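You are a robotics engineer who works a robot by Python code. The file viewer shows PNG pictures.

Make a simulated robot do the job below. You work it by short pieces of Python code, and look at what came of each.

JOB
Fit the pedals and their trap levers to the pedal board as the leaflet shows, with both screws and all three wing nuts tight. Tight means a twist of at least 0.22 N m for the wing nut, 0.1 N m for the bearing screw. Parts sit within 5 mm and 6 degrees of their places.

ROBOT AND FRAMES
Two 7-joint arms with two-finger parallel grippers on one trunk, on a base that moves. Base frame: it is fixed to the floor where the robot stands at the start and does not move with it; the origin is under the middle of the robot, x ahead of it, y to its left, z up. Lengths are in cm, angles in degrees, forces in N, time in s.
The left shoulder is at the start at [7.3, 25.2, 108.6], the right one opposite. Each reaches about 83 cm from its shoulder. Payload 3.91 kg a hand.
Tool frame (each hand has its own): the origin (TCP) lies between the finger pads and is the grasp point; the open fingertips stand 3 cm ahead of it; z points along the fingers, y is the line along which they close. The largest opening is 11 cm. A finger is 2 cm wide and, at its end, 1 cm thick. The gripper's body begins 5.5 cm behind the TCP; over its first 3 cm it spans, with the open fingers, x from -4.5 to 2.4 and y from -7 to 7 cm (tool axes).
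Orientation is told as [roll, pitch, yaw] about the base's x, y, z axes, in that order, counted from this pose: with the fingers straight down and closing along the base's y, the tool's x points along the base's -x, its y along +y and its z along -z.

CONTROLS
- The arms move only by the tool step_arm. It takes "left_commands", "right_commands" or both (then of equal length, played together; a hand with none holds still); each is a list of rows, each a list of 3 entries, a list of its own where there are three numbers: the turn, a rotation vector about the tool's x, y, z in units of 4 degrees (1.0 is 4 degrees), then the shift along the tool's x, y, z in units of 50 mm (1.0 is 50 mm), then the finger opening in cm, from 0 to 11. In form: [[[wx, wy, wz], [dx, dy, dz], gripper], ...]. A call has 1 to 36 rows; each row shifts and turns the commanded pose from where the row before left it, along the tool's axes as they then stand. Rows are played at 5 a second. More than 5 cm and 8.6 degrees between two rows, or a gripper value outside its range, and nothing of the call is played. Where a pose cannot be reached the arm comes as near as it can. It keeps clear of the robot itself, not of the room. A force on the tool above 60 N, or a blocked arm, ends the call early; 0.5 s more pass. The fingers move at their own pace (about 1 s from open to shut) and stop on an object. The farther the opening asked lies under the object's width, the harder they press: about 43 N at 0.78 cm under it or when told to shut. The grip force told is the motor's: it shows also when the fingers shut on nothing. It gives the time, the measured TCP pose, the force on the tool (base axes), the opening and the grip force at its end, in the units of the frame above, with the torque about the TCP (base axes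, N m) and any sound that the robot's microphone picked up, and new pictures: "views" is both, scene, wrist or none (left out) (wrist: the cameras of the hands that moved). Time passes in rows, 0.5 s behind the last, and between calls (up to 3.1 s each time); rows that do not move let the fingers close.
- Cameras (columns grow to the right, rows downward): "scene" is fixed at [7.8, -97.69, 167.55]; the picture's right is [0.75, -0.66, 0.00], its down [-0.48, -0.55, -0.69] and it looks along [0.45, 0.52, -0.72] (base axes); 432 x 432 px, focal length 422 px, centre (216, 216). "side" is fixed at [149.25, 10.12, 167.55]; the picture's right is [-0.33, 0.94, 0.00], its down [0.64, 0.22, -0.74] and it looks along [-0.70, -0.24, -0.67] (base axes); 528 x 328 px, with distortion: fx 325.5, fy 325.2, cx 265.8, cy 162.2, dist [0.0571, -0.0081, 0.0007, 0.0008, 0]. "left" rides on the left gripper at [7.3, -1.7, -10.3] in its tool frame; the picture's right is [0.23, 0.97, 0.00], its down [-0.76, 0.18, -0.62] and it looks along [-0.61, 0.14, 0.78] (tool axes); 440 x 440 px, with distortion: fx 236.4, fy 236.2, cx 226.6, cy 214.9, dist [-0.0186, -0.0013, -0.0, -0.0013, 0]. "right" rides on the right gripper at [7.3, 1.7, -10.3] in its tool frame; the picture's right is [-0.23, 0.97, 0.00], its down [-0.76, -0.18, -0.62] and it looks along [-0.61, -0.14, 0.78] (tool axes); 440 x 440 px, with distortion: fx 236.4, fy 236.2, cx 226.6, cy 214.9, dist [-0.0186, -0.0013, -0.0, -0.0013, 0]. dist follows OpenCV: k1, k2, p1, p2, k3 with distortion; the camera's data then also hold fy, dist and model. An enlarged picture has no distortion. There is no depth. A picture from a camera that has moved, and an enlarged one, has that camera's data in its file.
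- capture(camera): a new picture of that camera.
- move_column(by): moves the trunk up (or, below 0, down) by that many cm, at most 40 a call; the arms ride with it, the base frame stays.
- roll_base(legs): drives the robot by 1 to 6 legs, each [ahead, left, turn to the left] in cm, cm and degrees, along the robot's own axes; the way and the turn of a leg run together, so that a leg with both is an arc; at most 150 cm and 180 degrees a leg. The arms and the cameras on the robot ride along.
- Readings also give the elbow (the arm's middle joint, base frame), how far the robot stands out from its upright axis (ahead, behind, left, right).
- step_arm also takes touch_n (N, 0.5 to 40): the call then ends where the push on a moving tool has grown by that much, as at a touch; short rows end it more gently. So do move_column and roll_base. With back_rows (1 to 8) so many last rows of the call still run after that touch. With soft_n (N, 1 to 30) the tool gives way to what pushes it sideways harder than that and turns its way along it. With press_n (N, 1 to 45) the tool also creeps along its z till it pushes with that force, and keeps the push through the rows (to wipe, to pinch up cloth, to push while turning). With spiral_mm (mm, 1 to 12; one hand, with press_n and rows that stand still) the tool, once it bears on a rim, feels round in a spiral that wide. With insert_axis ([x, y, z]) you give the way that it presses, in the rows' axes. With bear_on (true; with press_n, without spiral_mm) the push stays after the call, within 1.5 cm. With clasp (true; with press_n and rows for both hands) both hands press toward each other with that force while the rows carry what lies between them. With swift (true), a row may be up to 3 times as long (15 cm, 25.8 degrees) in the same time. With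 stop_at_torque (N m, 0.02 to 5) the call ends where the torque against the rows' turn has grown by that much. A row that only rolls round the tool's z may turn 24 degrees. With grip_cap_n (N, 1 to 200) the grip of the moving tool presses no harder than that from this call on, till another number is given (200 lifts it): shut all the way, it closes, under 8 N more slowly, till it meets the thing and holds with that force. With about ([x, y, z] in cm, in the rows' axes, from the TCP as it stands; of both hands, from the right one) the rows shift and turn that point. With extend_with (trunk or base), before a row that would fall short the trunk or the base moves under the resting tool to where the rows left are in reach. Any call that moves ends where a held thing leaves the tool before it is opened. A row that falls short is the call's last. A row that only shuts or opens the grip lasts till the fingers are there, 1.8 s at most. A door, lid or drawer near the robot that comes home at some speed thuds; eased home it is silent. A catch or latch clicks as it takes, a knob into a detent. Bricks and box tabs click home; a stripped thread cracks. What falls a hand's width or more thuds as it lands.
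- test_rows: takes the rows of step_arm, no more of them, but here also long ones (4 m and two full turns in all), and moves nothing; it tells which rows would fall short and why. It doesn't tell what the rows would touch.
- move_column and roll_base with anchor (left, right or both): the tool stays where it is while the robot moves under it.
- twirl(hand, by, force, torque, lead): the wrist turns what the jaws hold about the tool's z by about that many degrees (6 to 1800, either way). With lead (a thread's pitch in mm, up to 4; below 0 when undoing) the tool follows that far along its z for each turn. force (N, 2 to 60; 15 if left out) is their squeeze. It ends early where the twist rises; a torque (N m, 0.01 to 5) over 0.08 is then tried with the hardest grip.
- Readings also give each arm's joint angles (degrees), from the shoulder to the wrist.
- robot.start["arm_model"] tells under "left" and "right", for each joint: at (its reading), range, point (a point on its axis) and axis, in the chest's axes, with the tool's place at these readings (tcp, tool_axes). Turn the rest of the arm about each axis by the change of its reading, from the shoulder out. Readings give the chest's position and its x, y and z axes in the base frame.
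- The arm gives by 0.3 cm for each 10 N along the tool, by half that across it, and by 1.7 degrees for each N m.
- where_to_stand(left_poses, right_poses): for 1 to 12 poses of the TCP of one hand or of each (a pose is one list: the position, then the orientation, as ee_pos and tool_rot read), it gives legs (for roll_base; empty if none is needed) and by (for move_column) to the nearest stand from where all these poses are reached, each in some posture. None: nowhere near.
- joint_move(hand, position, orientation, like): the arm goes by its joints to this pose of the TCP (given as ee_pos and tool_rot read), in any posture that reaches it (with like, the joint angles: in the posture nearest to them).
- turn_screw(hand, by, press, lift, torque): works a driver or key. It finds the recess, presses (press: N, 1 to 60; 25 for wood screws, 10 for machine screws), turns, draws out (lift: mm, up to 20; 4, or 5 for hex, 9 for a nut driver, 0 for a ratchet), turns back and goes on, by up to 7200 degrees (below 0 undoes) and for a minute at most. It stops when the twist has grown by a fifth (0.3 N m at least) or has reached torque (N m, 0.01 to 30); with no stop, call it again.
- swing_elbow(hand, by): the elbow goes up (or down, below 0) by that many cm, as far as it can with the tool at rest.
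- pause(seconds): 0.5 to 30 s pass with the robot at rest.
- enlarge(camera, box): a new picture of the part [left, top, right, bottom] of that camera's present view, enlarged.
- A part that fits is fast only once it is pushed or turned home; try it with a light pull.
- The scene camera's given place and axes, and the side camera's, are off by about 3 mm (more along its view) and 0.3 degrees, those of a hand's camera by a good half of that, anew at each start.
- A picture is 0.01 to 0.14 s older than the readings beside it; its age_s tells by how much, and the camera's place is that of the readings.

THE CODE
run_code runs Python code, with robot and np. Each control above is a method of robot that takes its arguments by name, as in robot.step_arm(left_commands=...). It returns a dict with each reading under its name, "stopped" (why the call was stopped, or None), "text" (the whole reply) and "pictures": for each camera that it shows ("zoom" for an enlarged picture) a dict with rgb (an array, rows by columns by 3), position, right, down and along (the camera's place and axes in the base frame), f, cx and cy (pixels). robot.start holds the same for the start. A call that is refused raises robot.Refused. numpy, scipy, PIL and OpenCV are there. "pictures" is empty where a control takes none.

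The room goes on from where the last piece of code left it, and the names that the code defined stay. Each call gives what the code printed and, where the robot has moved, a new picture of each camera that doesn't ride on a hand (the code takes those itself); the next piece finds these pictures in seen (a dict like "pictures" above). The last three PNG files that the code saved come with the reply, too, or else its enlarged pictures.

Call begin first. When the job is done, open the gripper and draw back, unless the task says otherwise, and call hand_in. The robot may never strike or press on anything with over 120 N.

Request:
begin()

```text
The code runs in /workdir/runs/start0.
time_s: 0.0
left_ee_pos: [35.83, 7.03, 119.94]
left_tool_rot: [-0.1, 0.0, 0.0]
left_force: [0.8, 1.0, -0.7]
left_moment: [0.0, 0.0, 0.01]
left_grip_width: 11.0
left_grasp_force: 0.1
left_joint angles: [147.5, 20.2, -65.2, 100.9, -55.5, 115.2, -85.6]
left_elbow: [35.53, 34.21, 124.37]
right_ee_pos: [33.46, -27.33, 120.54]
right_tool_rot: [0.0, -0.1, 0.0]
right_force: [-0.1, 0.6, -0.8]
right_moment: [0.01, -0.01, -0.02]
right_grip_width: 11.01
right_grasp_force: 0.0
right_joint angles: [28.3, 135.3, 40.2, 112.6, 145.4, -96.7, 44.3]
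right_elbow: [10.63, -47.32, 133.73]
trunk travel left (down, up): [-35.0, 16.4]
robot x, y, heading: [0.02, -0.12, 0.3]
stands out: [43.5, 30.6, 41.1, 55.3]
chest position: [5.51, 0.03, 109.55]
chest axes: [[0.8595, 0.0, -0.5112], [0.0, 1.0, 0.0], [0.5112, 0.0, 0.8595]]
at 0 s; pictures: scene, side
```

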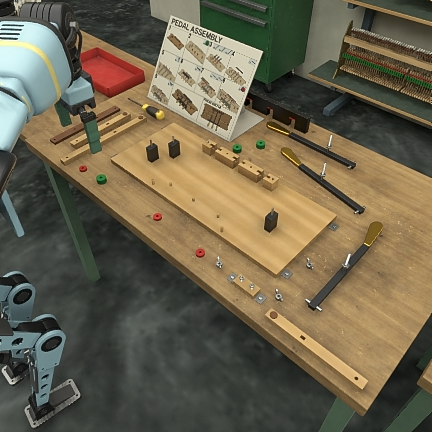

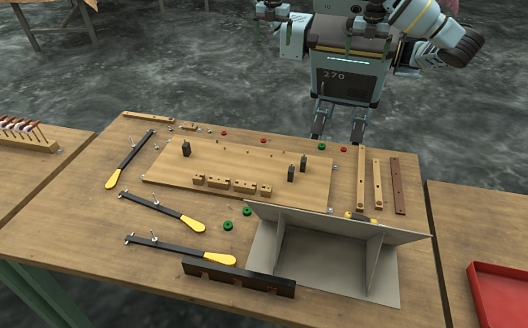

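```python
from PIL import Image
import cv2
print(robot.start.keys())
print(robot.start['arm_model'])
r=robot.enlarge(camera='scene', box=[140,10,275,145])
z=r['pictures']['zoom']; print({k:(v if k!='rgb' else v.shape) for k,v in z.items()})
Image.fromarray(z['rgb']).save('a.png')
for c in ['left','right']:
    r=robot.capture(camera=c)
    z=r['pictures'][c]; print({k:(v if k!='rgb' else v.shape) for k,v in z.items()})
    Image.fromarray(z['rgb']).save(c+'.png')
```

```text
dict_keys(['stopped', 'text', 'time_s', 'left_ee_pos', 'left_tool_rot', 'left_force', 'left_moment', 'left_grip_width', 'left_grasp_force', 'left_joint angles', 'left_elbow', 'right_ee_pos', 'right_tool_rot', 'right_force', 'right_moment', 'right_grip_width', 'right_grasp_force', 'right_joint angles', 'right_elbow', 'trunk travel left (down, up)', 'robot x, y, heading', 'stands out', 'chest position', 'chest axes', 'pictures', 'arm_model'])
{'left': {'at': [147.53, 20.2, -65.21, 100.91, -55.48, 115.16, -85.58], 'range': [[-66.0, 170.0], [-23.0, 147.0], [-147.0, 147.0], [2.0, 144.0], [-164.0, 164.0], [-115.0, 115.0], [-172.0, 172.0]], 'point': [[2.0, 18.2, 0.0], [2.0, 25.2, 0.0], [7.03, 28.65, 7.9], [18.21, 34.14, 27.82], [16.86, 25.8, 33.68], [11.07, 6.96, 40.6], [13.88, 6.96, 35.87]], 'axis': [[0.0, -1.0, 0.0], [-0.8437, 0.0, 0.5369], [-0.5039, -0.3453, -0.7917], [0.8436, -0.3935, -0.3652], [0.2774, 0.9019, -0.3309], [0.8568, -0.0765, 0.5099], [-0.5113, 0.0012, 0.8594]], 'slides': [False, False, False, False, False, False, False], 'tcp': [20.78, 6.94, 24.27], 'tool_axes': [[-0.8594, -0.0005, -0.5113], [0.0002, 1.0, -0.0013], [0.5113, -0.0012, -0.8594]]}, 'right': {'at': [28.34, 135.3, 40.23, 112.62, 145.41, -96.66, 44.34], 'range': [[-66.0, 170.0], [-23.0, 147.0], [-147.0, 147.0], [2.0, 144.0], [-164.0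, 164.0], [-115.0, 115.0], [-172.0, 172.0]], 'point': [[2.0, -18.2, 0.0], [2.0, -25.2, 0.0], [-1.37, -32.22, 6.25], [-7.86, -47.23, 23.11], [-2.85, -41.82, 30.27], [8.66, -27.32, 39.94], [11.47, -27.32, 35.22]], 'axis': [[0.0, -1.0, 0.0], [-0.8801, 0.0, -0.4748], [-0.3375, -0.7034, 0.6256], [-0.8234, 0.5427, 0.166], [0.551, 0.6943, 0.463], [0.6006, -0.7151, 0.3577], [0.5116, -0.0001, -0.8592]], 'slides': [False, False, False, False, False, False, False], 'tcp': [18.38, -27.32, 23.62], 'tool_axes': [[-0.8592, -0.0002, -0.5116], [-0.0001, 1.0, -0.0001], [0.5116, -0.0001, -0.8592]]}}
{'position': array([  7.8 , -97.69, 167.55]), 'right': array([ 0.753, -0.658,  0.   ]), 'down': array([-0.4769, -0.5457, -0.689 ]), 'along': array([ 0.4534,  0.5188, -0.7248]), 'f': 1350.0, 'cx': 243.2, 'cy': 659.2, 'age_s': 0.111, 'rgb': (432, 432, 3)}
{'position': array([ 28.6 ,   5.24, 130.18]), 'right': array([-2.276e-01,  9.737e-01, -4.000e-04]), 'down': array([0.7611, 0.1781, 0.6236]), 'along': array([ 0.6074,  0.1417, -0.7817]), 'f': 236.4, 'cx': 226.6, 'cy': 214.9, 'fy': 236.2, 'dist': array([-0.0186, -0.0013, -0.    , -0.0013,  0.    ]), 'model': 'radial', 'age_s': 0.045, 'rgb': (440, 440, 3)}
{'position': array([ 26.41, -25.51, 130.88]), 'right': array([2.264e-01, 9.741e-01, 4.000e-04]), 'down': array([ 0.7609, -0.177 ,  0.6243]), 'along': array([ 0.6082, -0.1411, -0.7811]), 'f': 236.4, 'cx': 226.6, 'cy': 214.9, 'fy': 236.2, 'dist': array([-0.0186, -0.0013, -0.    , -0.0013,  0.    ]), 'model': 'radial', 'age_s': 0.046, 'rgb': (440, 440, 3)}
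at 0 s; pictures: a.png, left.png, right.png
```

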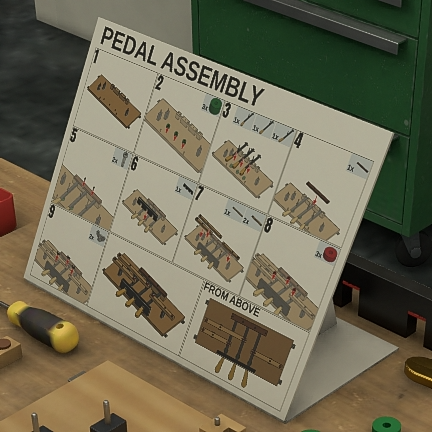

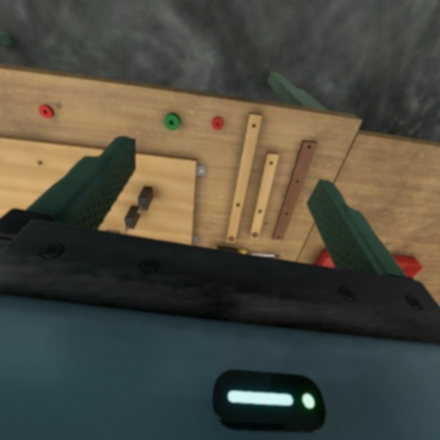

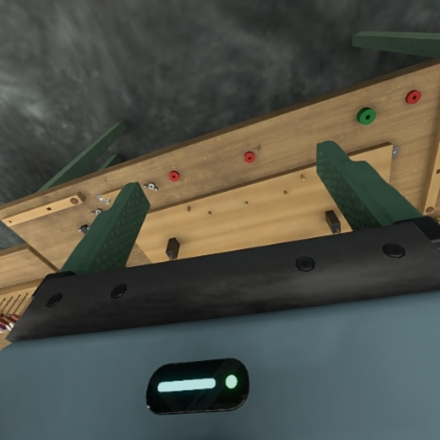

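```python
def zoom(cam, box, name=None, up=2):
    r=robot.enlarge(camera=cam, box=box)
    z=r['pictures']['zoom']
    if name:
        im=Image.fromarray(z['rgb'])
        im=im.resize((int(im.width*up),int(im.height*up)),Image.LANCZOS)
        im.save(name)
    return z
z=zoom('scene',[150,22,210,82],'a.png')
z=zoom('scene',[200,38,260,98],'b.png')
z=zoom('scene',[145,62,205,122],'c.png')
```

```text
at 0 s; pictures: a.png, b.png, c.png
```

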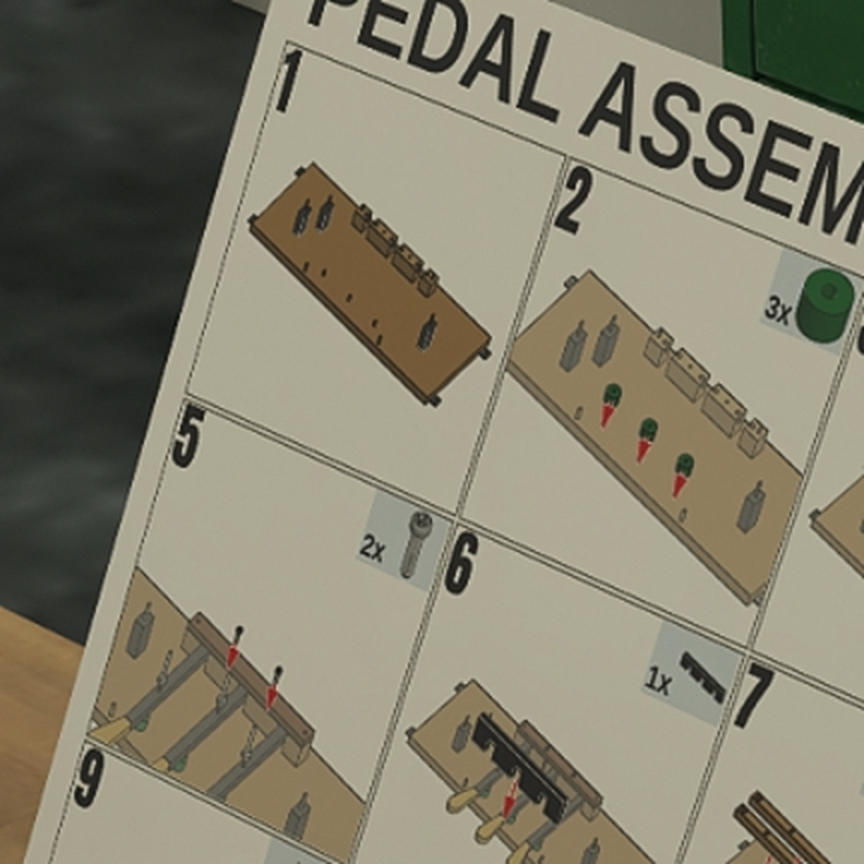

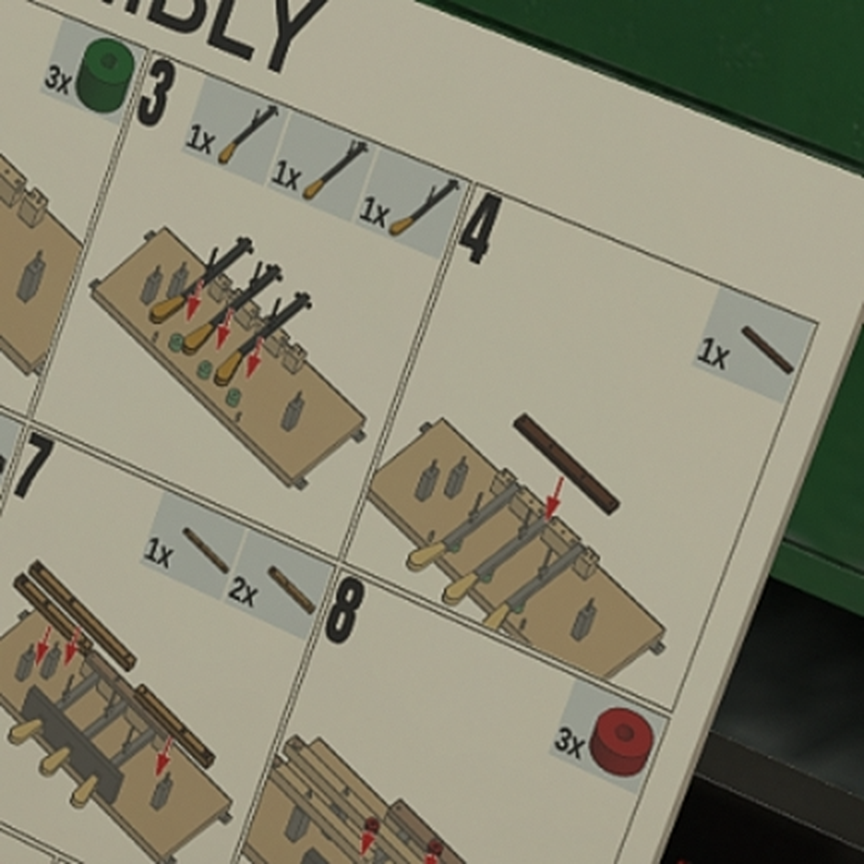

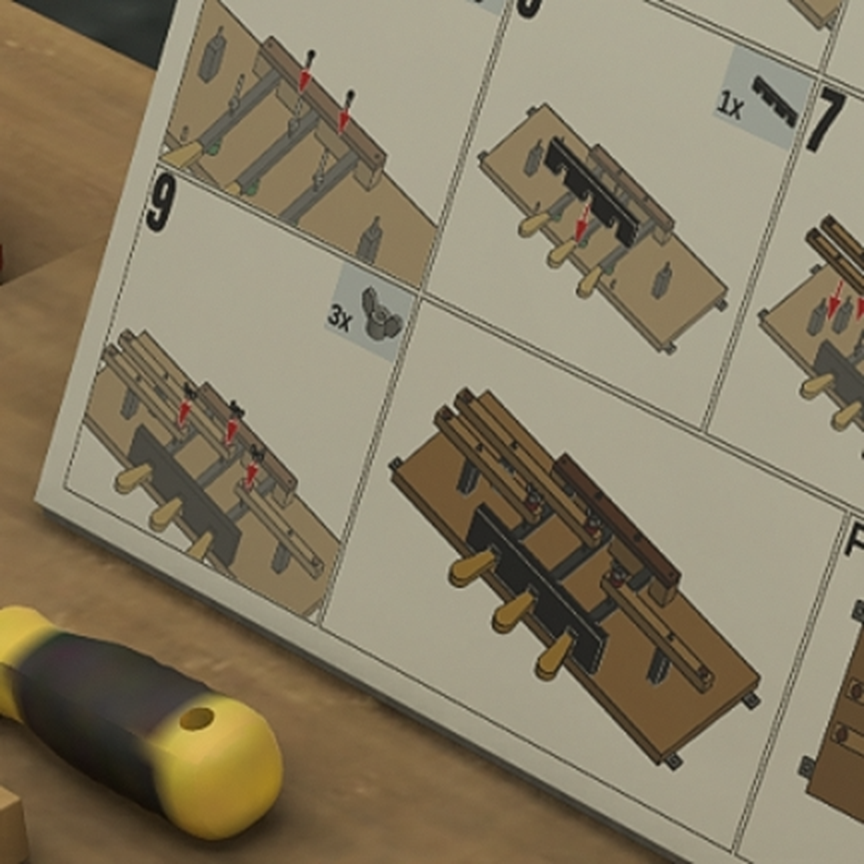

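```python
z=zoom('scene',[190,80,250,140],'a.png')
z=zoom('scene',[100,110,244,254],'b.png')
z=zoom('scene',[195,170,365,340],'c.png')
```

```text
at 0 s; pictures: a.png, b.png, c.png
```

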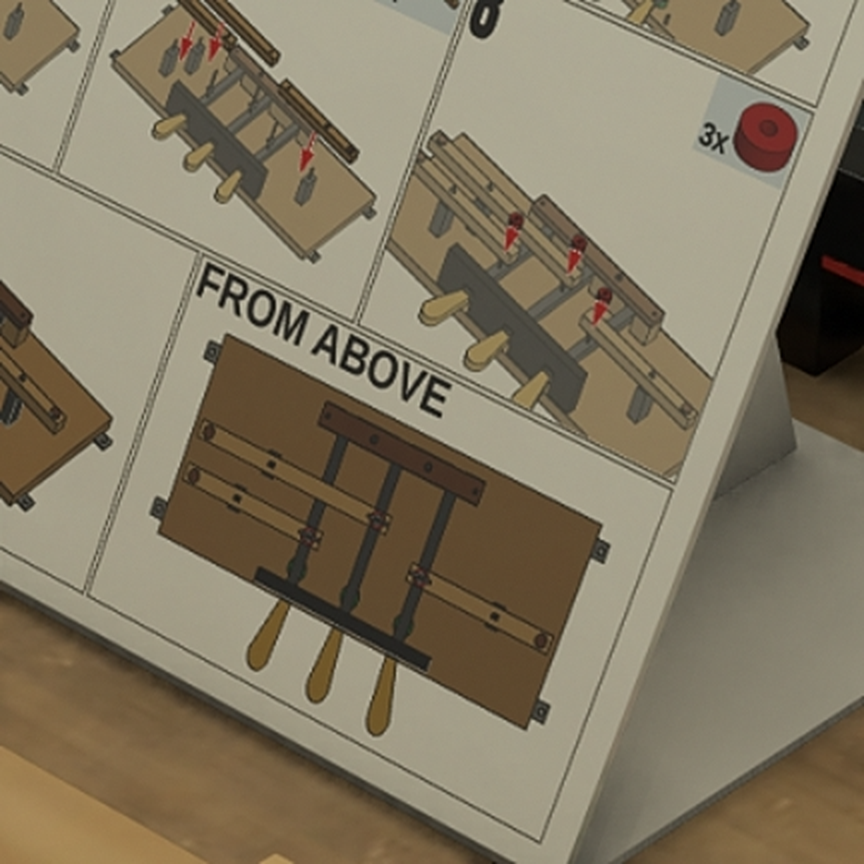

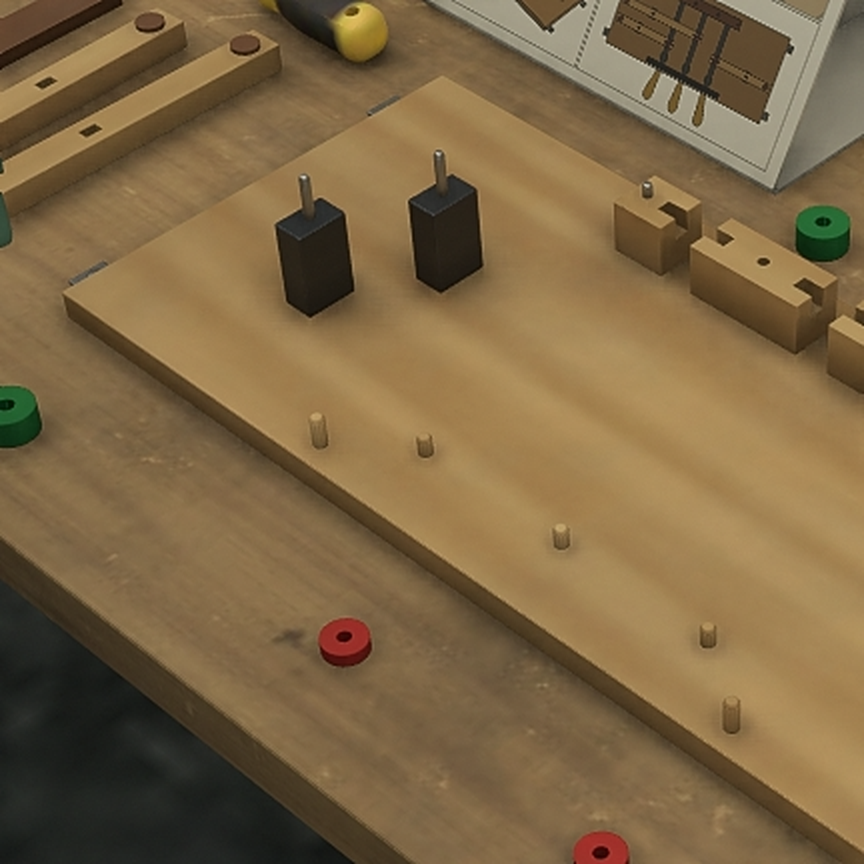

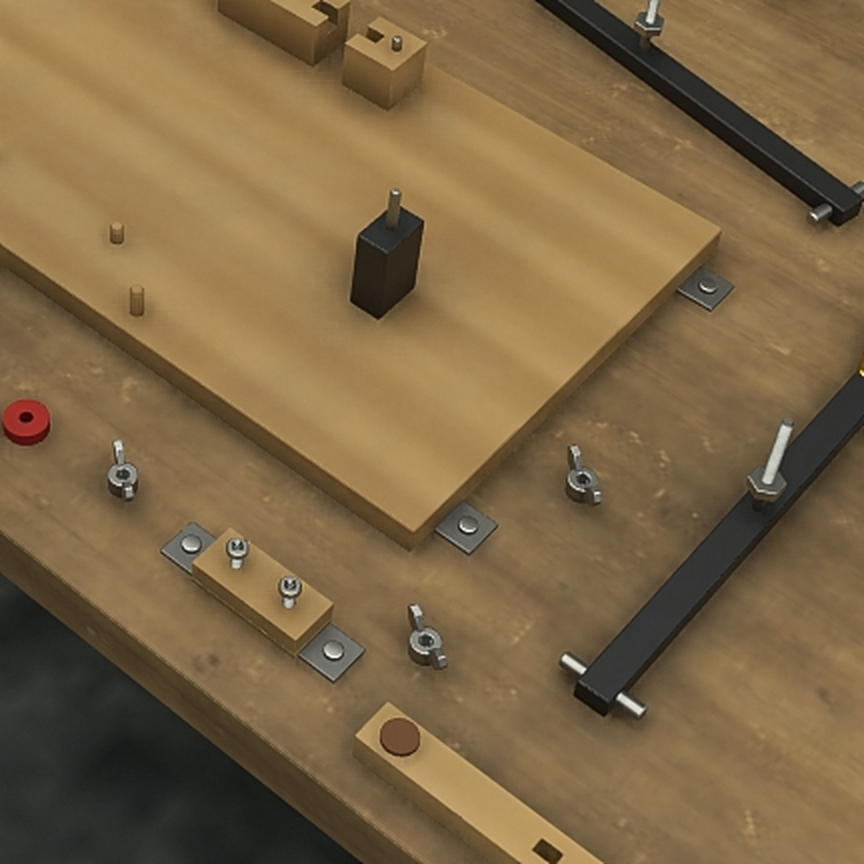

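```python
z=zoom('scene',[230,90,374,234],'a.png')
z=zoom('scene',[35,70,179,214],'b.png')
z=zoom('scene',[250,210,430,400],'c.png')
```

```text
at 0 s; pictures: a.png, b.png, c.png
```

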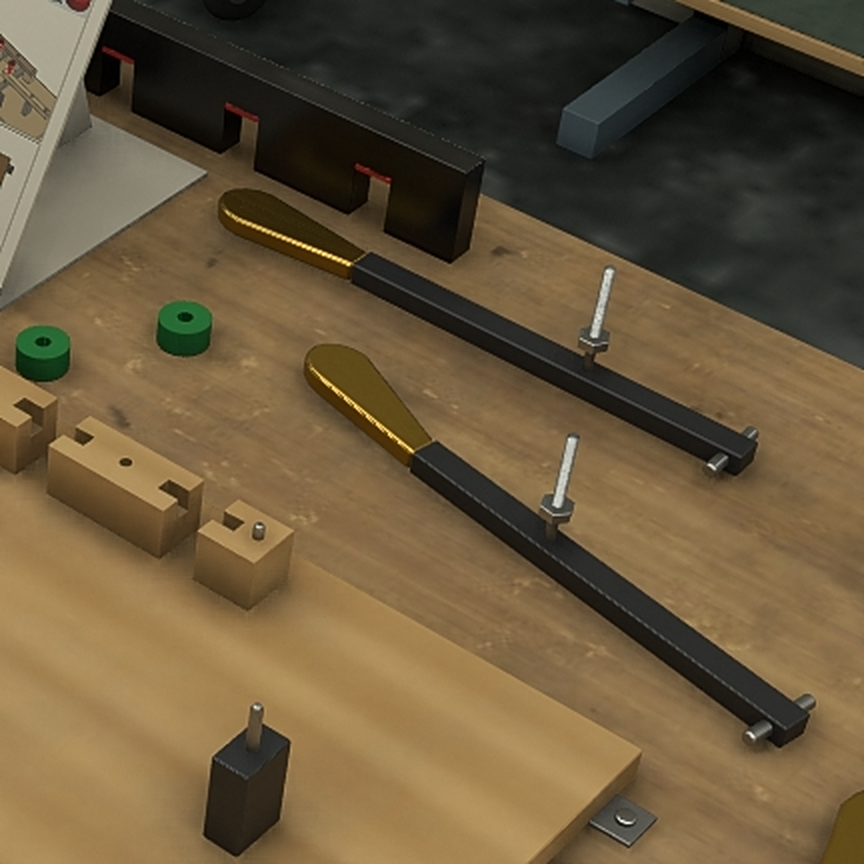

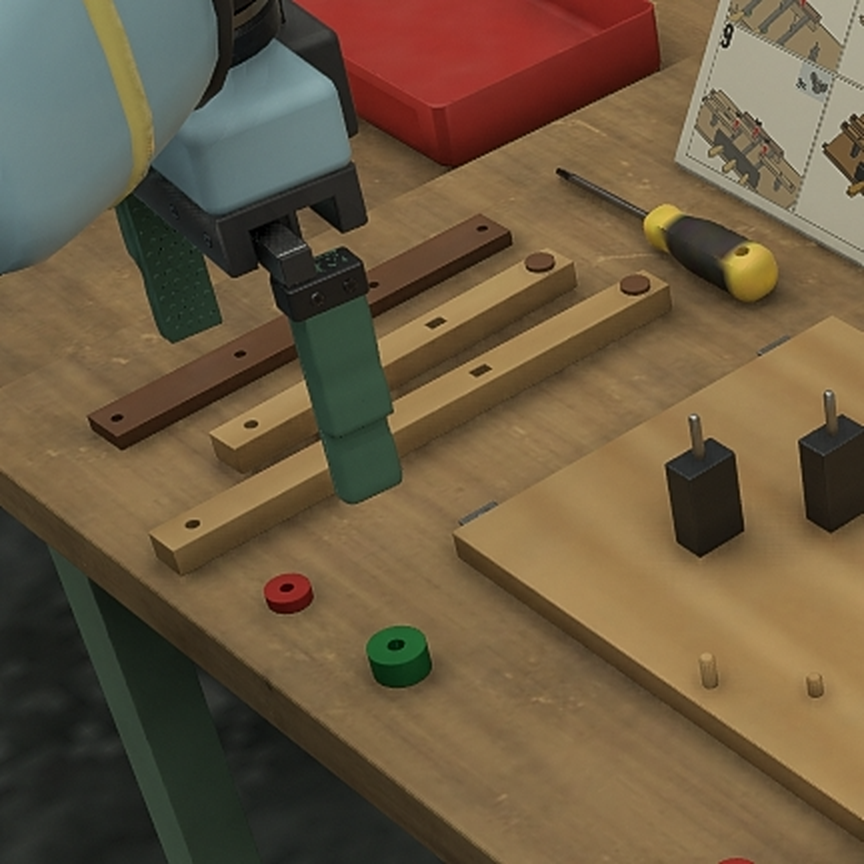

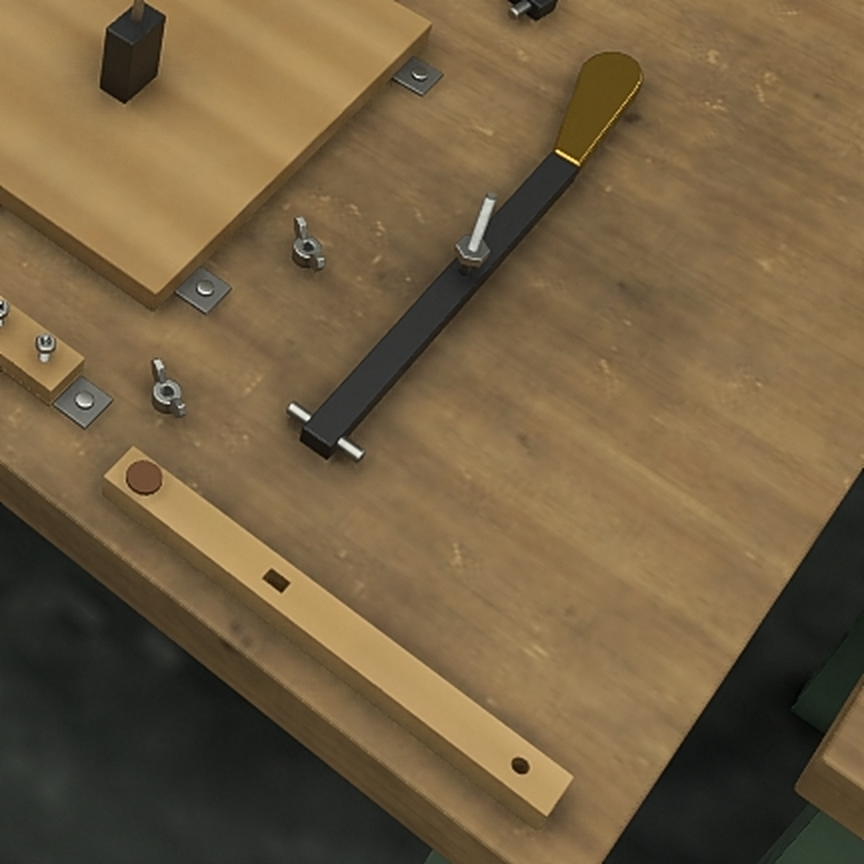

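```python
z=zoom('side',[95,100,235,240],'a.png')
z=zoom('side',[170,170,310,310],'b.png')
z=zoom('side',[280,120,420,260],'c.png')
print({k:(v if k!='rgb' else v.shape) for k,v in z.items()})
print({c:{k:(v if k!='rgb' else v.shape) for k,v in robot.start['pictures'][c].items()} for c in robot.start['pictures']})
```

```text
{'position': array([149.25,  10.12, 167.55]), 'right': array([-0.3288,  0.9444,  0.    ]), 'down': array([ 0.6365,  0.2216, -0.7388]), 'along': array([-0.6977, -0.2429, -0.6739]), 'f': 766.0, 'cx': 68.3, 'cy': 99.3, 'age_s': 0.112, 'rgb': (328, 528, 3)}
{'scene': {'position': array([  7.8 , -97.69, 167.55]), 'right': array([ 0.753, -0.658,  0.   ]), 'down': array([-0.4769, -0.5457, -0.689 ]), 'along': array([ 0.4534,  0.5188, -0.7248]), 'f': 421.9, 'cx': 216.0, 'cy': 216.0, 'age_s': 0.111, 'rgb': (432, 432, 3)}, 'right': {'position': array([ 26.41, -25.51, 130.88]), 'right': array([2.264e-01, 9.741e-01, 4.000e-04]), 'down': array([ 0.7609, -0.177 ,  0.6243]), 'along': array([ 0.6082, -0.1411, -0.7811]), 'f': 236.4, 'cx': 226.6, 'cy': 214.9, 'fy': 236.2, 'dist': array([-0.0186, -0.0013, -0.    , -0.0013,  0.    ]), 'model': 'radial', 'age_s': 0.046, 'rgb': (440, 440, 3)}, 'left': {'position': array([ 28.6 ,   5.24, 130.18]), 'right': array([-2.276e-01,  9.737e-01, -4.000e-04]), 'down': array([0.7611, 0.1781, 0.6236]), 'along': array([ 0.6074,  0.1417, -0.7817]), 'f': 236.4, 'cx': 226.6, 'cy': 214.9, 'fy': 236.2, 'dist': array([-0.0186, -0.0013, -0.    , -0.0013,  0.    ]), 'model': 'radial', 'age_s': 0.045, 'rgb': (440, 440, 3)}, 'side': {'position': array([149.25,  10.12, 167.55]), 'right': array([-0.3288,  0.9444,  0.    ]), 'down': array([ 0.6365,  0.2216, -0.7388]), 'along': array([-0.6977, -0.2429, -0.6739]), 'f': 325.5, 'cx': 265.8, 'cy': 162.2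, 'fy': 325.2, 'dist': array([ 0.0571, -0.0081,  0.0007,  0.0008,  0.    ]), 'model': 'radial', 'age_s': 0.112, 'rgb': (328, 528, 3)}}
at 0 s; pictures: a.png, b.png, c.png
```

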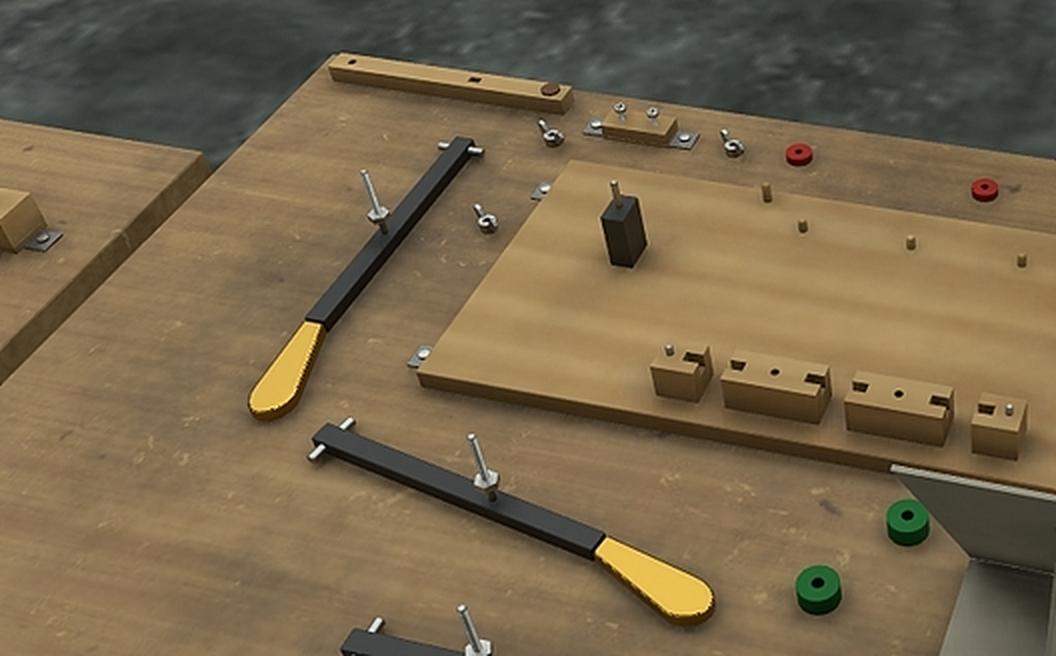

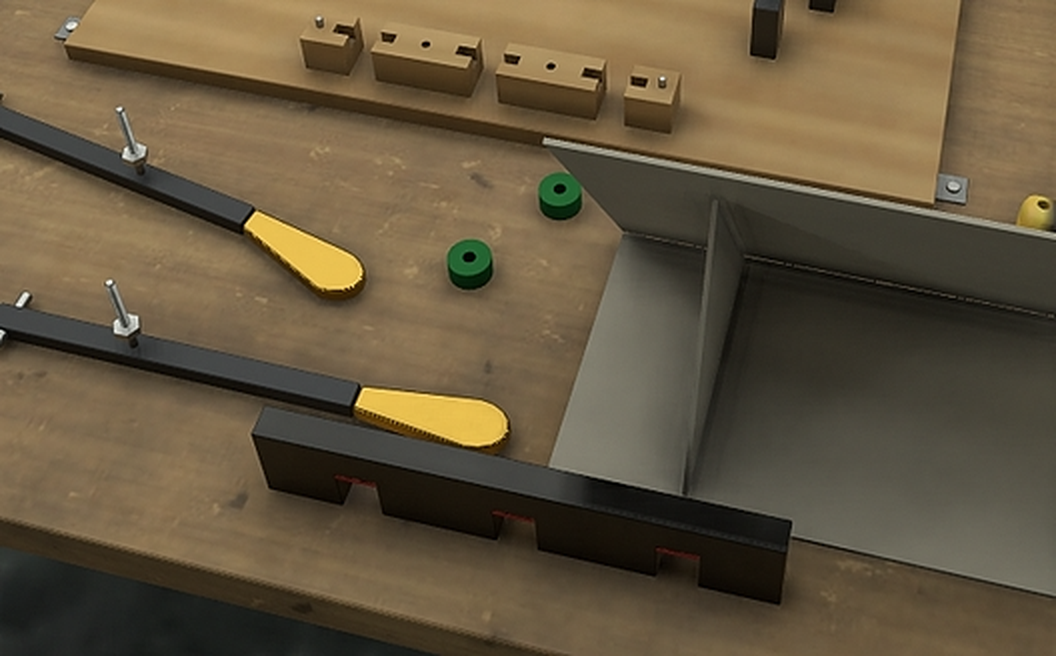

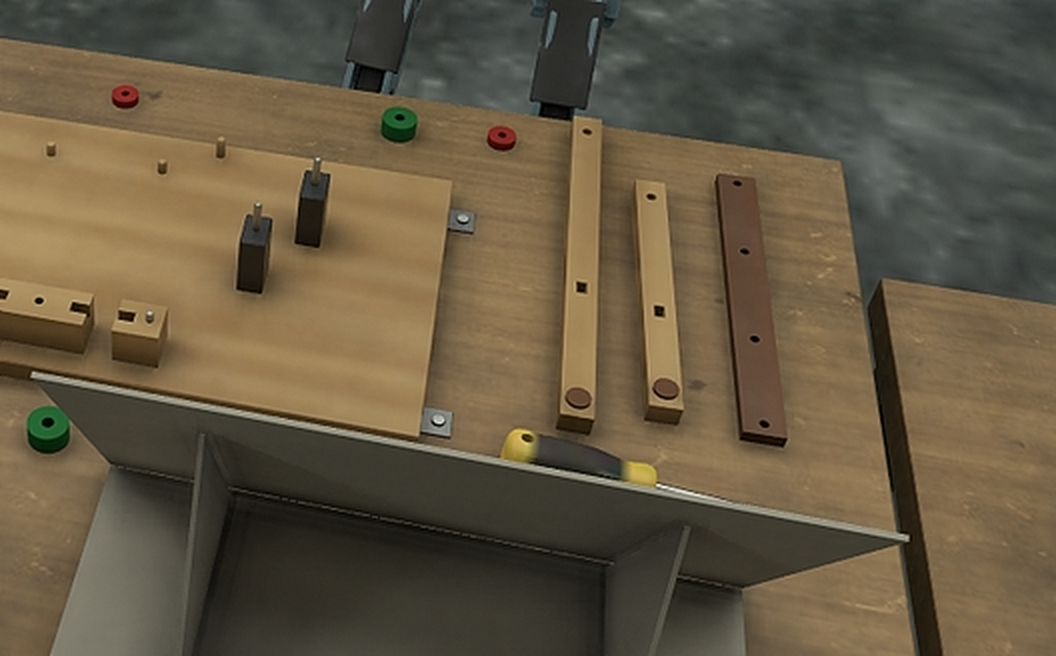

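```python
from scipy.spatial.transform import Rotation as Rot
from scipy.optimize import least_squares
np.set_printoptions(precision=2,suppress=True,linewidth=150)
def camR(p):
    M=np.array([p['right'],p['down'],p['along']],float).T
    U,S,Vt=np.linalg.svd(M); return U@Vt
def ray(p,u,v):
    fx=p['f']; fy=p.get('fy',fx)
    if 'dist' in p:
        K=np.array([[fx,0,p['cx']],[0,fy,p['cy']],[0,0,1]])
        x,y=cv2.undistortPoints(np.array([[[u,v]]],float),K,np.array(p['dist'],float))[0,0]
    else:
        x=(u-p['cx'])/fx; y=(v-p['cy'])/fy
    d=camR(p)@np.array([x,y,1.]); return np.array(p['position'],float), d/np.linalg.norm(d)
def proj(p,P):
    P=np.atleast_2d(np.array(P,float))
    q=(P-np.array(p['position']))@camR(p)
    fx=p['f']; fy=p.get('fy',fx)
    K=np.array([[fx,0,p['cx']],[0,fy,p['cy']],[0,0,1]])
    uv,_=cv2.projectPoints(q,np.zeros(3),np.zeros(3),K,np.array(p.get('dist',np.zeros(5)),float))
    return uv[:,0,:].squeeze()
def onz(p,u,v,z):
    o,d=ray(p,u,v); return o+d*(z-o[2])/d[2]
def tri(rays):
    A=np.zeros((3,3));b=np.zeros(3)
    for o,d in rays:
        M=np.eye(3)-np.outer(d,d);A+=M;b+=M@o
    P=np.linalg.solve(A,b)
    return P,[float(np.round(np.linalg.norm(np.cross(P-o,d)),2)) for o,d in rays]
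Z={}
Z['s1']=zoom('scene',[100,110,244,254]);Z['s2']=zoom('scene',[195,170,365,340]);Z['s3']=zoom('scene',[230,90,374,234]);Z['s4']=zoom('scene',[35,70,179,214]);Z['s5']=zoom('scene',[250,210,430,400])
Z['d1']=zoom('side',[95,100,235,240]);Z['d2']=zoom('side',[170,170,310,310]);Z['d3']=zoom('side',[280,120,420,260])
def T(a,pa,b,pb):
    return tri([ray(Z[a],pa[0]/2,pa[1]/2),ray(Z[b],pb[0]/2,pb[1]/2)])
L=[('pegL','s1',(425,437),'d3',(162,163)),('pegM','s1',(561,528),'d1',(910,238)),('pegR','s1',(708,627),'d1',(802,222)),
('dowL','s1',(317,416),'d3',(221,140)),('dowR','s1',(731,701),'d1',(766,186)),
('postLf','s1',(305,177),'d3',(317,160)),('postLb','s1',(439,153),'d3',(257,205)),('postR','s2',(395,192),'d1',(614,183)),
('capPinL','s1',(647,184),'d3',(150,314)),('capPinR','s2',(397,39),'d1',(669,347)),('holeL','s1',(763,261),'d1',(898,394)),('holeR','s3',(125,462),'d1',(774,372)),
('cornerFR','s2',(414,532),'d1',(571,160)),('cornerBR','s2',(720,231),'d1',(416,372)),('cornerFL','s1',(64,293),'d3',(452,181)),('cornerBL','s1',(443,76),'d3',(420,436)),
('g1','s4',(396,645),'d3',(399,117)),('g2','s3',(43,342),'d1',(907,515)),('g3','s3',(185,317),'d1',(818,583)),
('r1','s4',(287,587),'d3',(501,134)),('r2','s1',(344,636),'d1',(985,186)),('r3','s2',(26,417),'d1',(799,152)),
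('w1','s2',(122,474),'d1',(734,146)),('w2','s2',(583,479),'d1',(487,220)),('w3','s2',(426,640),'d1',(553,135)),
('sc1','s2',(237,547),'d1',(653,112)),('sc2','s2',(290,586),'d1',(620,107)),
('rodA','s2',(788,423),'d1',(364,172)),('rodB','s3',(573,436),'d1',(471,436)),('rodC','s3',(610,269),'d2',(109,282)),
('lev1hole','s4',(193,524),'d3',(587,131)),('lev1slot','s4',(480,371),'d3',(581,287)),('lev1btn','s4',(635,284),'d3',(578,398)),
('lev2hole','s4',(251,424),'d3',(651,197)),('lev2slot','s4',(435,323),'d3',(659,311)),('lev2btn','s4',(540,261),'d3',(665,388)),
('lev3hole','s5',(520,765),'d1',(352,62)),('lev3slot','s5',(276,580),'d1',(475,79)),('lev3btn','s5',(144,476),'d1',(550,89)),
('capH1','s4',(117,418),'d3',(737,183)),('capH2','s4',(240,354),'d3',(745,251)),('capH4','s4',(482,229),'d3',(764,424)),
('drvhole','s4',(741,251),'d3',(526,438)),('guideTL','s3',(485,158),'d2',(262,406))]
PT={}
for n,a,pa,b,pb in L:
    P,e=T(a,pa,b,pb);PT[n]=P;print(n,P,e)
```

```text
pegL [ 58.57 -19.32  84.52] [0.09, 0.09]
pegM [ 59.48 -28.81  84.63] [0.05, 0.05]
pegR [ 60.47 -38.22  84.59] [0.02, 0.02]
dowL [ 55.04 -15.33  85.29] [0.09, 0.09]
dowR [ 57.82 -42.76  85.3 ] [0.01, 0.01]
postLf [61.7  -5.95 91.19] [0.12, 0.12]
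postLb [68.01 -8.84 91.19] [0.06, 0.06]
postR [ 68.2  -50.49  91.38] [0.03, 0.03]
capPinL [ 77.58 -13.85  87.39] [0.04, 0.04]
capPinR [ 80.17 -39.78  87.52] [0.02, 0.02]
holeL [ 78.39 -22.14  86.75] [0.0, 0.0]
holeR [ 79.33 -31.61  86.8 ] [0.04, 0.04]
cornerFR [ 58.37 -62.01  83.66] [0.04, 0.04]
cornerBR [ 85.56 -59.29  83.53] [0.09, 0.09]
cornerFL [51.75  3.53 83.37] [0.22, 0.22]
cornerBL [78.94  6.36 83.32] [0.2, 0.2]
g1 [44.87 -2.31 83.33] [0.16, 0.16]
g2 [ 86.13 -18.53  83.31] [0.02, 0.02]
g3 [ 93.56 -22.03  83.3 ] [0.0, 0.0]
r1 [43.3   6.35 82.54] [0.18, 0.18]
r2 [ 48.59 -26.09  82.67] [0.12, 0.12]
r3 [ 49.4  -43.8   82.66] [0.06, 0.06]
w1 [ 50.63 -49.75  82.76] [0.05, 0.05]
w2 [ 67.41 -65.02  82.94] [0.0, 0.0]
w3 [ 54.78 -66.23  82.91] [0.06, 0.06]
sc1 [ 50.81 -57.66  84.84] [0.04, 0.04]
sc2 [ 51.14 -60.87  84.87] [0.02, 0.02]
rodA [ 72.12 -71.85  89.9 ] [0.03, 0.03]
rodB [ 94.32 -46.91  89.81] [0.09, 0.09]
rodC [106.68 -39.47  89.7 ] [0.1, 0.1]
lev1hole [41.72 13.23 83.45] [0.25, 0.25]
lev1slot [60.57 15.14 83.35] [0.18, 0.18]
lev1btn [71.99 16.34 83.54] [0.15, 0.15]
lev2hole [48.36 19.22 83.36] [0.21, 0.21]
lev2slot [61.17 21.02 83.31] [0.19, 0.19]
lev2btn [69.07 22.08 83.59] [0.18, 0.18]
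lev3hole [ 51.83 -90.08  83.83] [0.01, 0.01]
lev3slot [ 50.45 -77.16  83.86] [0.02, 0.02]
lev3btn [ 49.73 -69.3   84.03] [0.0, 0.0]
capH1 [43.36 25.86 82.57] [0.27, 0.27]
capH2 [51.54 26.91 82.56] [0.27, 0.27]
capH4 [69.16 29.13 82.44] [0.23, 0.23]
drvhole [77.76 13.41 84.71] [0.07, 0.07]
guideTL [110.86 -27.24  88.61] [0.33, 0.33]
at 0 s; pictures: 022_zoom.png, 023_zoom.png, 024_zoom.png
```

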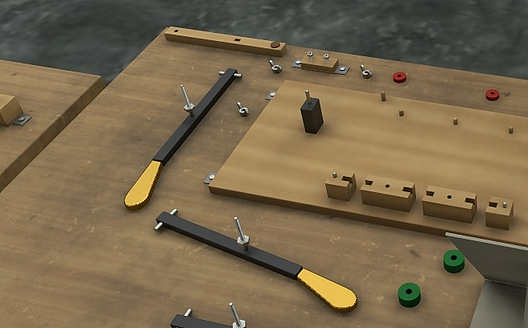

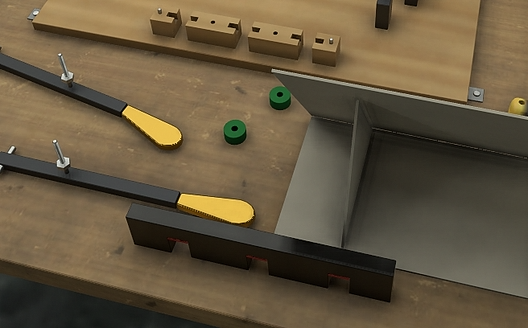

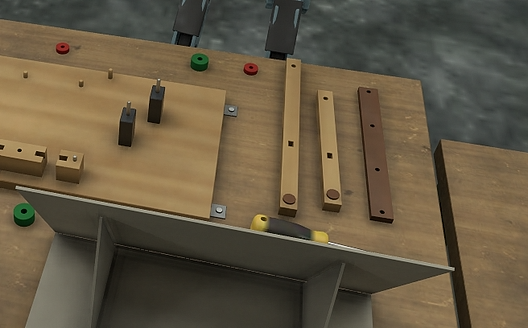

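```python
print(robot.start['text'])
for nm,kw in [('guide R',dict(right_poses=[[110,-12,89,0,0,90]])),('guide L',dict(left_poses=[[110,-12,89,0,0,-90]])),
 ('guide R tilt',dict(right_poses=[[110,-12,89,-30,0,90]])),
 ('pedC',dict(right_poses=[[106,-33,85,0,0,90]])),('pedB',dict(right_poses=[[94,-43,85,0,0,90]])),('g3',dict(right_poses=[[93.5,-22,85,0,0,0],[59,-29,86,0,0,0]])),
 ('lev3',dict(right_poses=[[51,-80,85,0,0,90]])),('drv',dict(left_poses=[[77,18,86,0,0,-90]]))]:
    try:
        r=robot.where_to_stand(**kw); print(nm, r['text'])
    except Exception as e: print(nm,'ERR',e)
z=zoom('side',[240,0,500,165],'a.png')
z=zoom('scene',[0,180,250,430],'b.png')
```

```text
time_s: 0.0
left_ee_pos: [35.83, 7.03, 119.94]
left_tool_rot: [-0.1, 0.0, 0.0]
left_force: [0.8, 1.0, -0.7]
left_moment: [0.0, 0.0, 0.01]
left_grip_width: 11.0
left_grasp_force: 0.1
left_joint angles: [147.5, 20.2, -65.2, 100.9, -55.5, 115.2, -85.6]
left_elbow: [35.53, 34.21, 124.37]
right_ee_pos: [33.46, -27.33, 120.54]
right_tool_rot: [0.0, -0.1, 0.0]
right_force: [-0.1, 0.6, -0.8]
right_moment: [0.01, -0.01, -0.02]
right_grip_width: 11.01
right_grasp_force: 0.0
right_joint angles: [28.3, 135.3, 40.2, 112.6, 145.4, -96.7, 44.3]
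right_elbow: [10.63, -47.32, 133.73]
trunk travel left (down, up): [-35.0, 16.4]
robot x, y, heading: [0.02, -0.12, 0.3]
stands out: [43.5, 30.6, 41.1, 55.3]
chest position: [5.51, 0.03, 109.55]
chest axes: [[0.8595, 0.0, -0.5112], [0.0, 1.0, 0.0], [0.5112, 0.0, 0.8595]]
guide R legs: [[30.0, 0.0, 0.0], [0.0, 0.0, 60.0]]
by: 10.0
guide L legs: [[37.5, -30.0, 0.0], [0.0, 0.0, -30.0]]
by: 10.0
guide R tilt legs: [[37.5, -7.5, 0.0], [0.0, 0.0, 30.0]]
by: 10.0
pedC legs: [[37.5, -15.0, 0.0], [0.0, 0.0, 30.0]]
by: 10.0
pedB legs: [[30.0, -15.0, 0.0], [0.0, 0.0, 15.0]]
by: 0.0
g3 legs: [[22.5, 0.0, 0.0], [0.0, 0.0, 60.0]]
by: 0.0
lev3 legs: [[15.0, -15.0, 0.0]]
by: 0.0
drv legs: [[22.5, 0.0, 0.0]]
by: 0.0
at 0 s; pictures: scene, side, a.png, b.png
```

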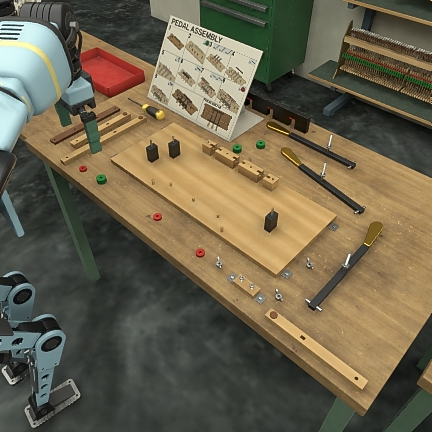

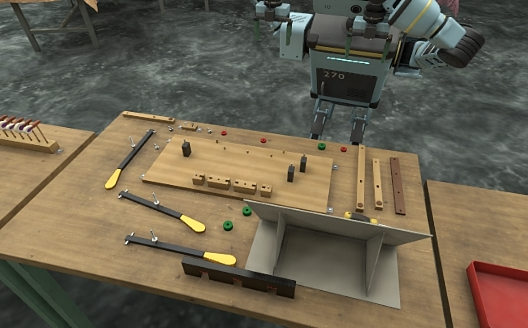

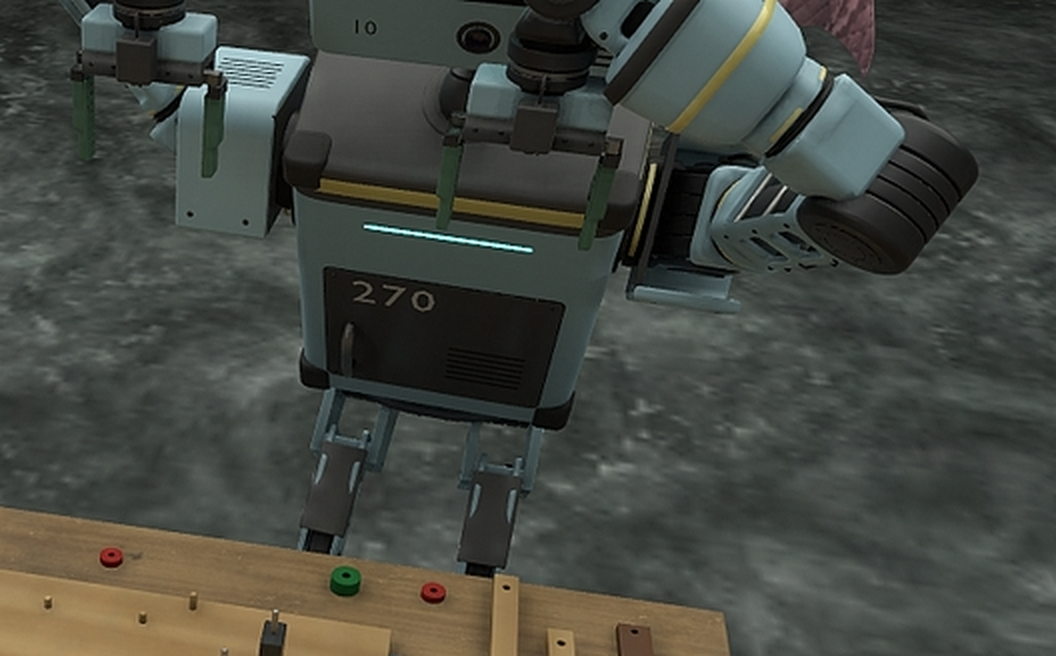

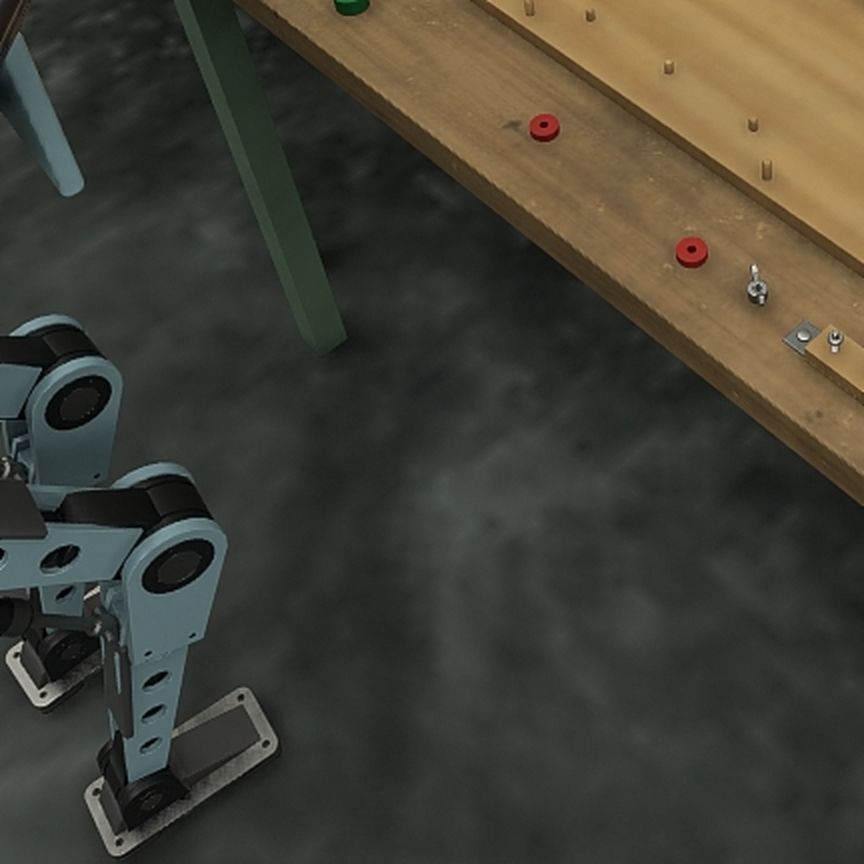

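```python
S0=robot.start['pictures']['scene']; D0=robot.start['pictures']['side']
print('leafTR',tri([ray(S0,262.8,51.3),ray(Z['d3'],16,186)]))
print('leafTL',tri([ray(S0,171,15.3),ray(Z['d3'],453.5,269)]))
print('leafBR',onz(Z['s1'],777/2,188/2,81.8),'leafBL',onz(Z['s4'],677/2,160/2,81.8))
print('edge',onz(Z['s1'],0,537/2,81.8),onz(Z['s1'],440/2,863/2,81.8),onz(Z['s5'],0,458/2,81.8),onz(Z['d3'],842/2,160/2,81.8))
print('guide top', [onz(Z['d2'],u/2,v/2,88.5) for u,v in [(262,406),(251,432),(791,520),(787,548)]])
print('guide bot', [onz(Z['d2'],u/2,v/2,81.8) for u,v in [(268,488),(780,603)]])
print('drv',onz(Z['s4'],558/2,173/2,82.5),onz(Z['s4'],655/2,220/2,83.2),onz(Z['s4'],772/2,283/2,83.4))
for nm,k,pts in [('A','s5',[(325,433),(568,157)]),('B','s3',[(783,717),(424,450)]),('C','s3',[(734,448),(363,258)])]:
    print(nm,[onz(Z[k],u/2,v/2,83.0) for u,v in pts])
R0=np.diag([-1.,1,-1])
def RM(rpy): return Rot.from_euler('xyz',rpy,degrees=True).as_matrix()@R0
def RPY(R): return Rot.from_matrix(R@R0).as_euler('xyz',degrees=True)
last=dict(robot.start)
GR={'left':11.0,'right':11.0}
def upd(r):
    for k,v in r.items():
        if k!='pictures': last[k]=v
    return r
def pose(h): return np.array(last[h+'_ee_pos'],float), RM(last[h+'_tool_rot'])
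def show(h=None):
    for hh in ([h] if h else ['left','right']):
        print(hh[0].upper(),'pos',last[hh+'_ee_pos'],'rot',last[hh+'_tool_rot'],'F',last[hh+'_force'],'M',last[hh+'_moment'],'w',last[hh+'_grip_width'],'gf',last[hh+'_grasp_force'],'elb',last[hh+'_elbow'],'q',last[hh+'_joint angles'])
    if last.get('stopped'): print('STOPPED',last['stopped'])
def showb(): print('base',last['robot x, y, heading'],'chest',last['chest position'],last['chest axes'][0],'trunk',last['trunk travel left (down, up)'],'out',last['stands out'])
def mkrows(p0,Ra,p1,Rb,g,step=2.5,astep=6.0,n=None):
    rv=Rot.from_matrix(Ra.T@Rb).as_rotvec(degrees=True)
    d=np.array(p1,float)-p0
    if n is None: n=max(1,int(np.ceil(max(np.linalg.norm(d)/step,np.linalg.norm(rv)/astep)-1e-9)))
    rows=[];R=Ra.copy();dR=Rot.from_rotvec(rv/n,degrees=True).as_matrix()
    for i in range(n):
        rows.append([list(map(float,rv/n/4)),list(map(float,R.T@d/n/5)),float(g)]);R=R@dR
    return rows
AM=robot.start['arm_model']
def fk(h,q):
    m=AM[h];Rr=np.eye(3);t=np.zeros(3);pts=[]
    for i in range(7):
        a=np.array(m['axis'][i]);a=a/np.linalg.norm(a);p=np.array(m['point'][i])
        pts.append(Rr@p+t)
        Ri=Rot.from_rotvec(a*np.radians(q[i]-m['at'][i])).as_matrix()
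        t=t+Rr@(p-Ri@p);Rr=Rr@Ri
    return Rr@np.array(m['tcp'])+t, Rr@np.array(m['tool_axes']).T, np.array(pts)
def chest(): return np.array(last['chest position']),np.array(last['chest axes']).T
for h in ['left','right']:
    p,R,pts=fk(h,last[h+'_joint angles']);c,C=chest();print(c+C@p,RPY(C@R),c+C@pts[3])
r=upd(robot.move_column(by=10));show();showb();print(r['text'])
```

```text
leafTR (array([101.96, -11.96, 108.21]), [0.05, 0.05])
leafTL (array([ 97.97,  30.03, 107.92]), [0.13, 0.13])
leafBR [ 87.73 -13.14  81.8 ] leafBL [83.31 28.46 81.8 ]
edge [40.36 -9.08 81.8 ] [ 44.26 -39.21  81.8 ] [ 46.09 -63.01  81.8 ] [36.04 34.5  81.8 ]
guide top [array([110.62, -27.02,  88.5 ]), array([112.3 , -26.77,  88.5 ]), array([107.34,   3.7 ,  88.5 ]), array([108.96,   3.92,  88.5 ])]
guide bot [array([112.14, -27.03,  81.8 ]), array([108.83,   3.89,  81.8 ])]
drv [76.17 31.09 82.5 ] [77.1  21.58 83.2 ] [78.26 11.1  83.4 ]
A [array([ 58.93, -73.28,  83.  ]), array([ 83.48, -70.67,  83.  ])]
B [array([ 92.88, -61.96,  83.  ]), array([ 95.08, -38.02,  83.  ])]
C [array([107.37, -48.54,  83.  ]), array([105.41, -24.51,  83.  ])]
[ 35.79   6.98 119.78] [-0.04  0.    0.02] [ 35.39  34.17 124.14]
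[ 33.39 -27.31 120.44] [-0.03  0.04  0.02] [ 10.59 -47.2  133.43]
L pos [36.14, 6.94, 129.81] rot [0.0, 0.1, 0.0] F [0.3, 0.5, -0.1] M [0.0, 0.02, 0.0] w 11.0 gf 0.0 elb [33.43, 34.1, 134.35] q [137.0, 20.0, -67.1, 97.3, -58.4, 115.5, -90.2]
R pos [33.77, -27.39, 130.46] rot [0.1, 0.2, 0.0] F [1.0, 0.0, 0.6] M [0.02, 0.02, 0.0] w 11.01 gf 0.1 elb [9.17, -45.65, 145.07] q [16.8, 139.1, 36.6, 109.3, 145.4, -93.7, 40.0]
base [0.03, -0.12, 0.3] chest [3.04, 0.05, 119.61] [0.9335, 0.0, -0.3585] trunk [-45.0, 6.4] out [42.3, 28.0, 41.1, 53.7]
time_s: 1.8
left_ee_pos: [36.14, 6.94, 129.81]
left_tool_rot: [0.0, 0.1, 0.0]
left_force: [0.3, 0.5, -0.1]
left_moment: [0.0, 0.02, 0.0]
left_grip_width: 11.0
left_grasp_force: 0.0
left_joint angles: [137.0, 20.0, -67.1, 97.3, -58.4, 115.5, -90.2]
left_elbow: [33.43, 34.1, 134.35]
right_ee_pos: [33.77, -27.39, 130.46]
right_tool_rot: [0.1, 0.2, 0.0]
right_force: [1.0, 0.0, 0.6]
right_moment: [0.02, 0.02, 0.0]
right_grip_width: 11.01
right_grasp_force: 0.1
right_joint angles: [16.8, 139.1, 36.6, 109.3, 145.4, -93.7, 40.0]
right_elbow: [9.17, -45.65, 145.07]
trunk travel left (down, up): [-45.0, 6.4]
robot x, y, heading: [0.03, -0.12, 0.3]
stands out: [42.3, 28.0, 41.1, 53.7]
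chest position: [3.04, 0.05, 119.61]
chest axes: [[0.9335, 0.0, -0.3585], [0.0, 1.0, 0.0], [0.3585, 0.0, 0.9335]]
at 2 s; pictures: scene, side
```

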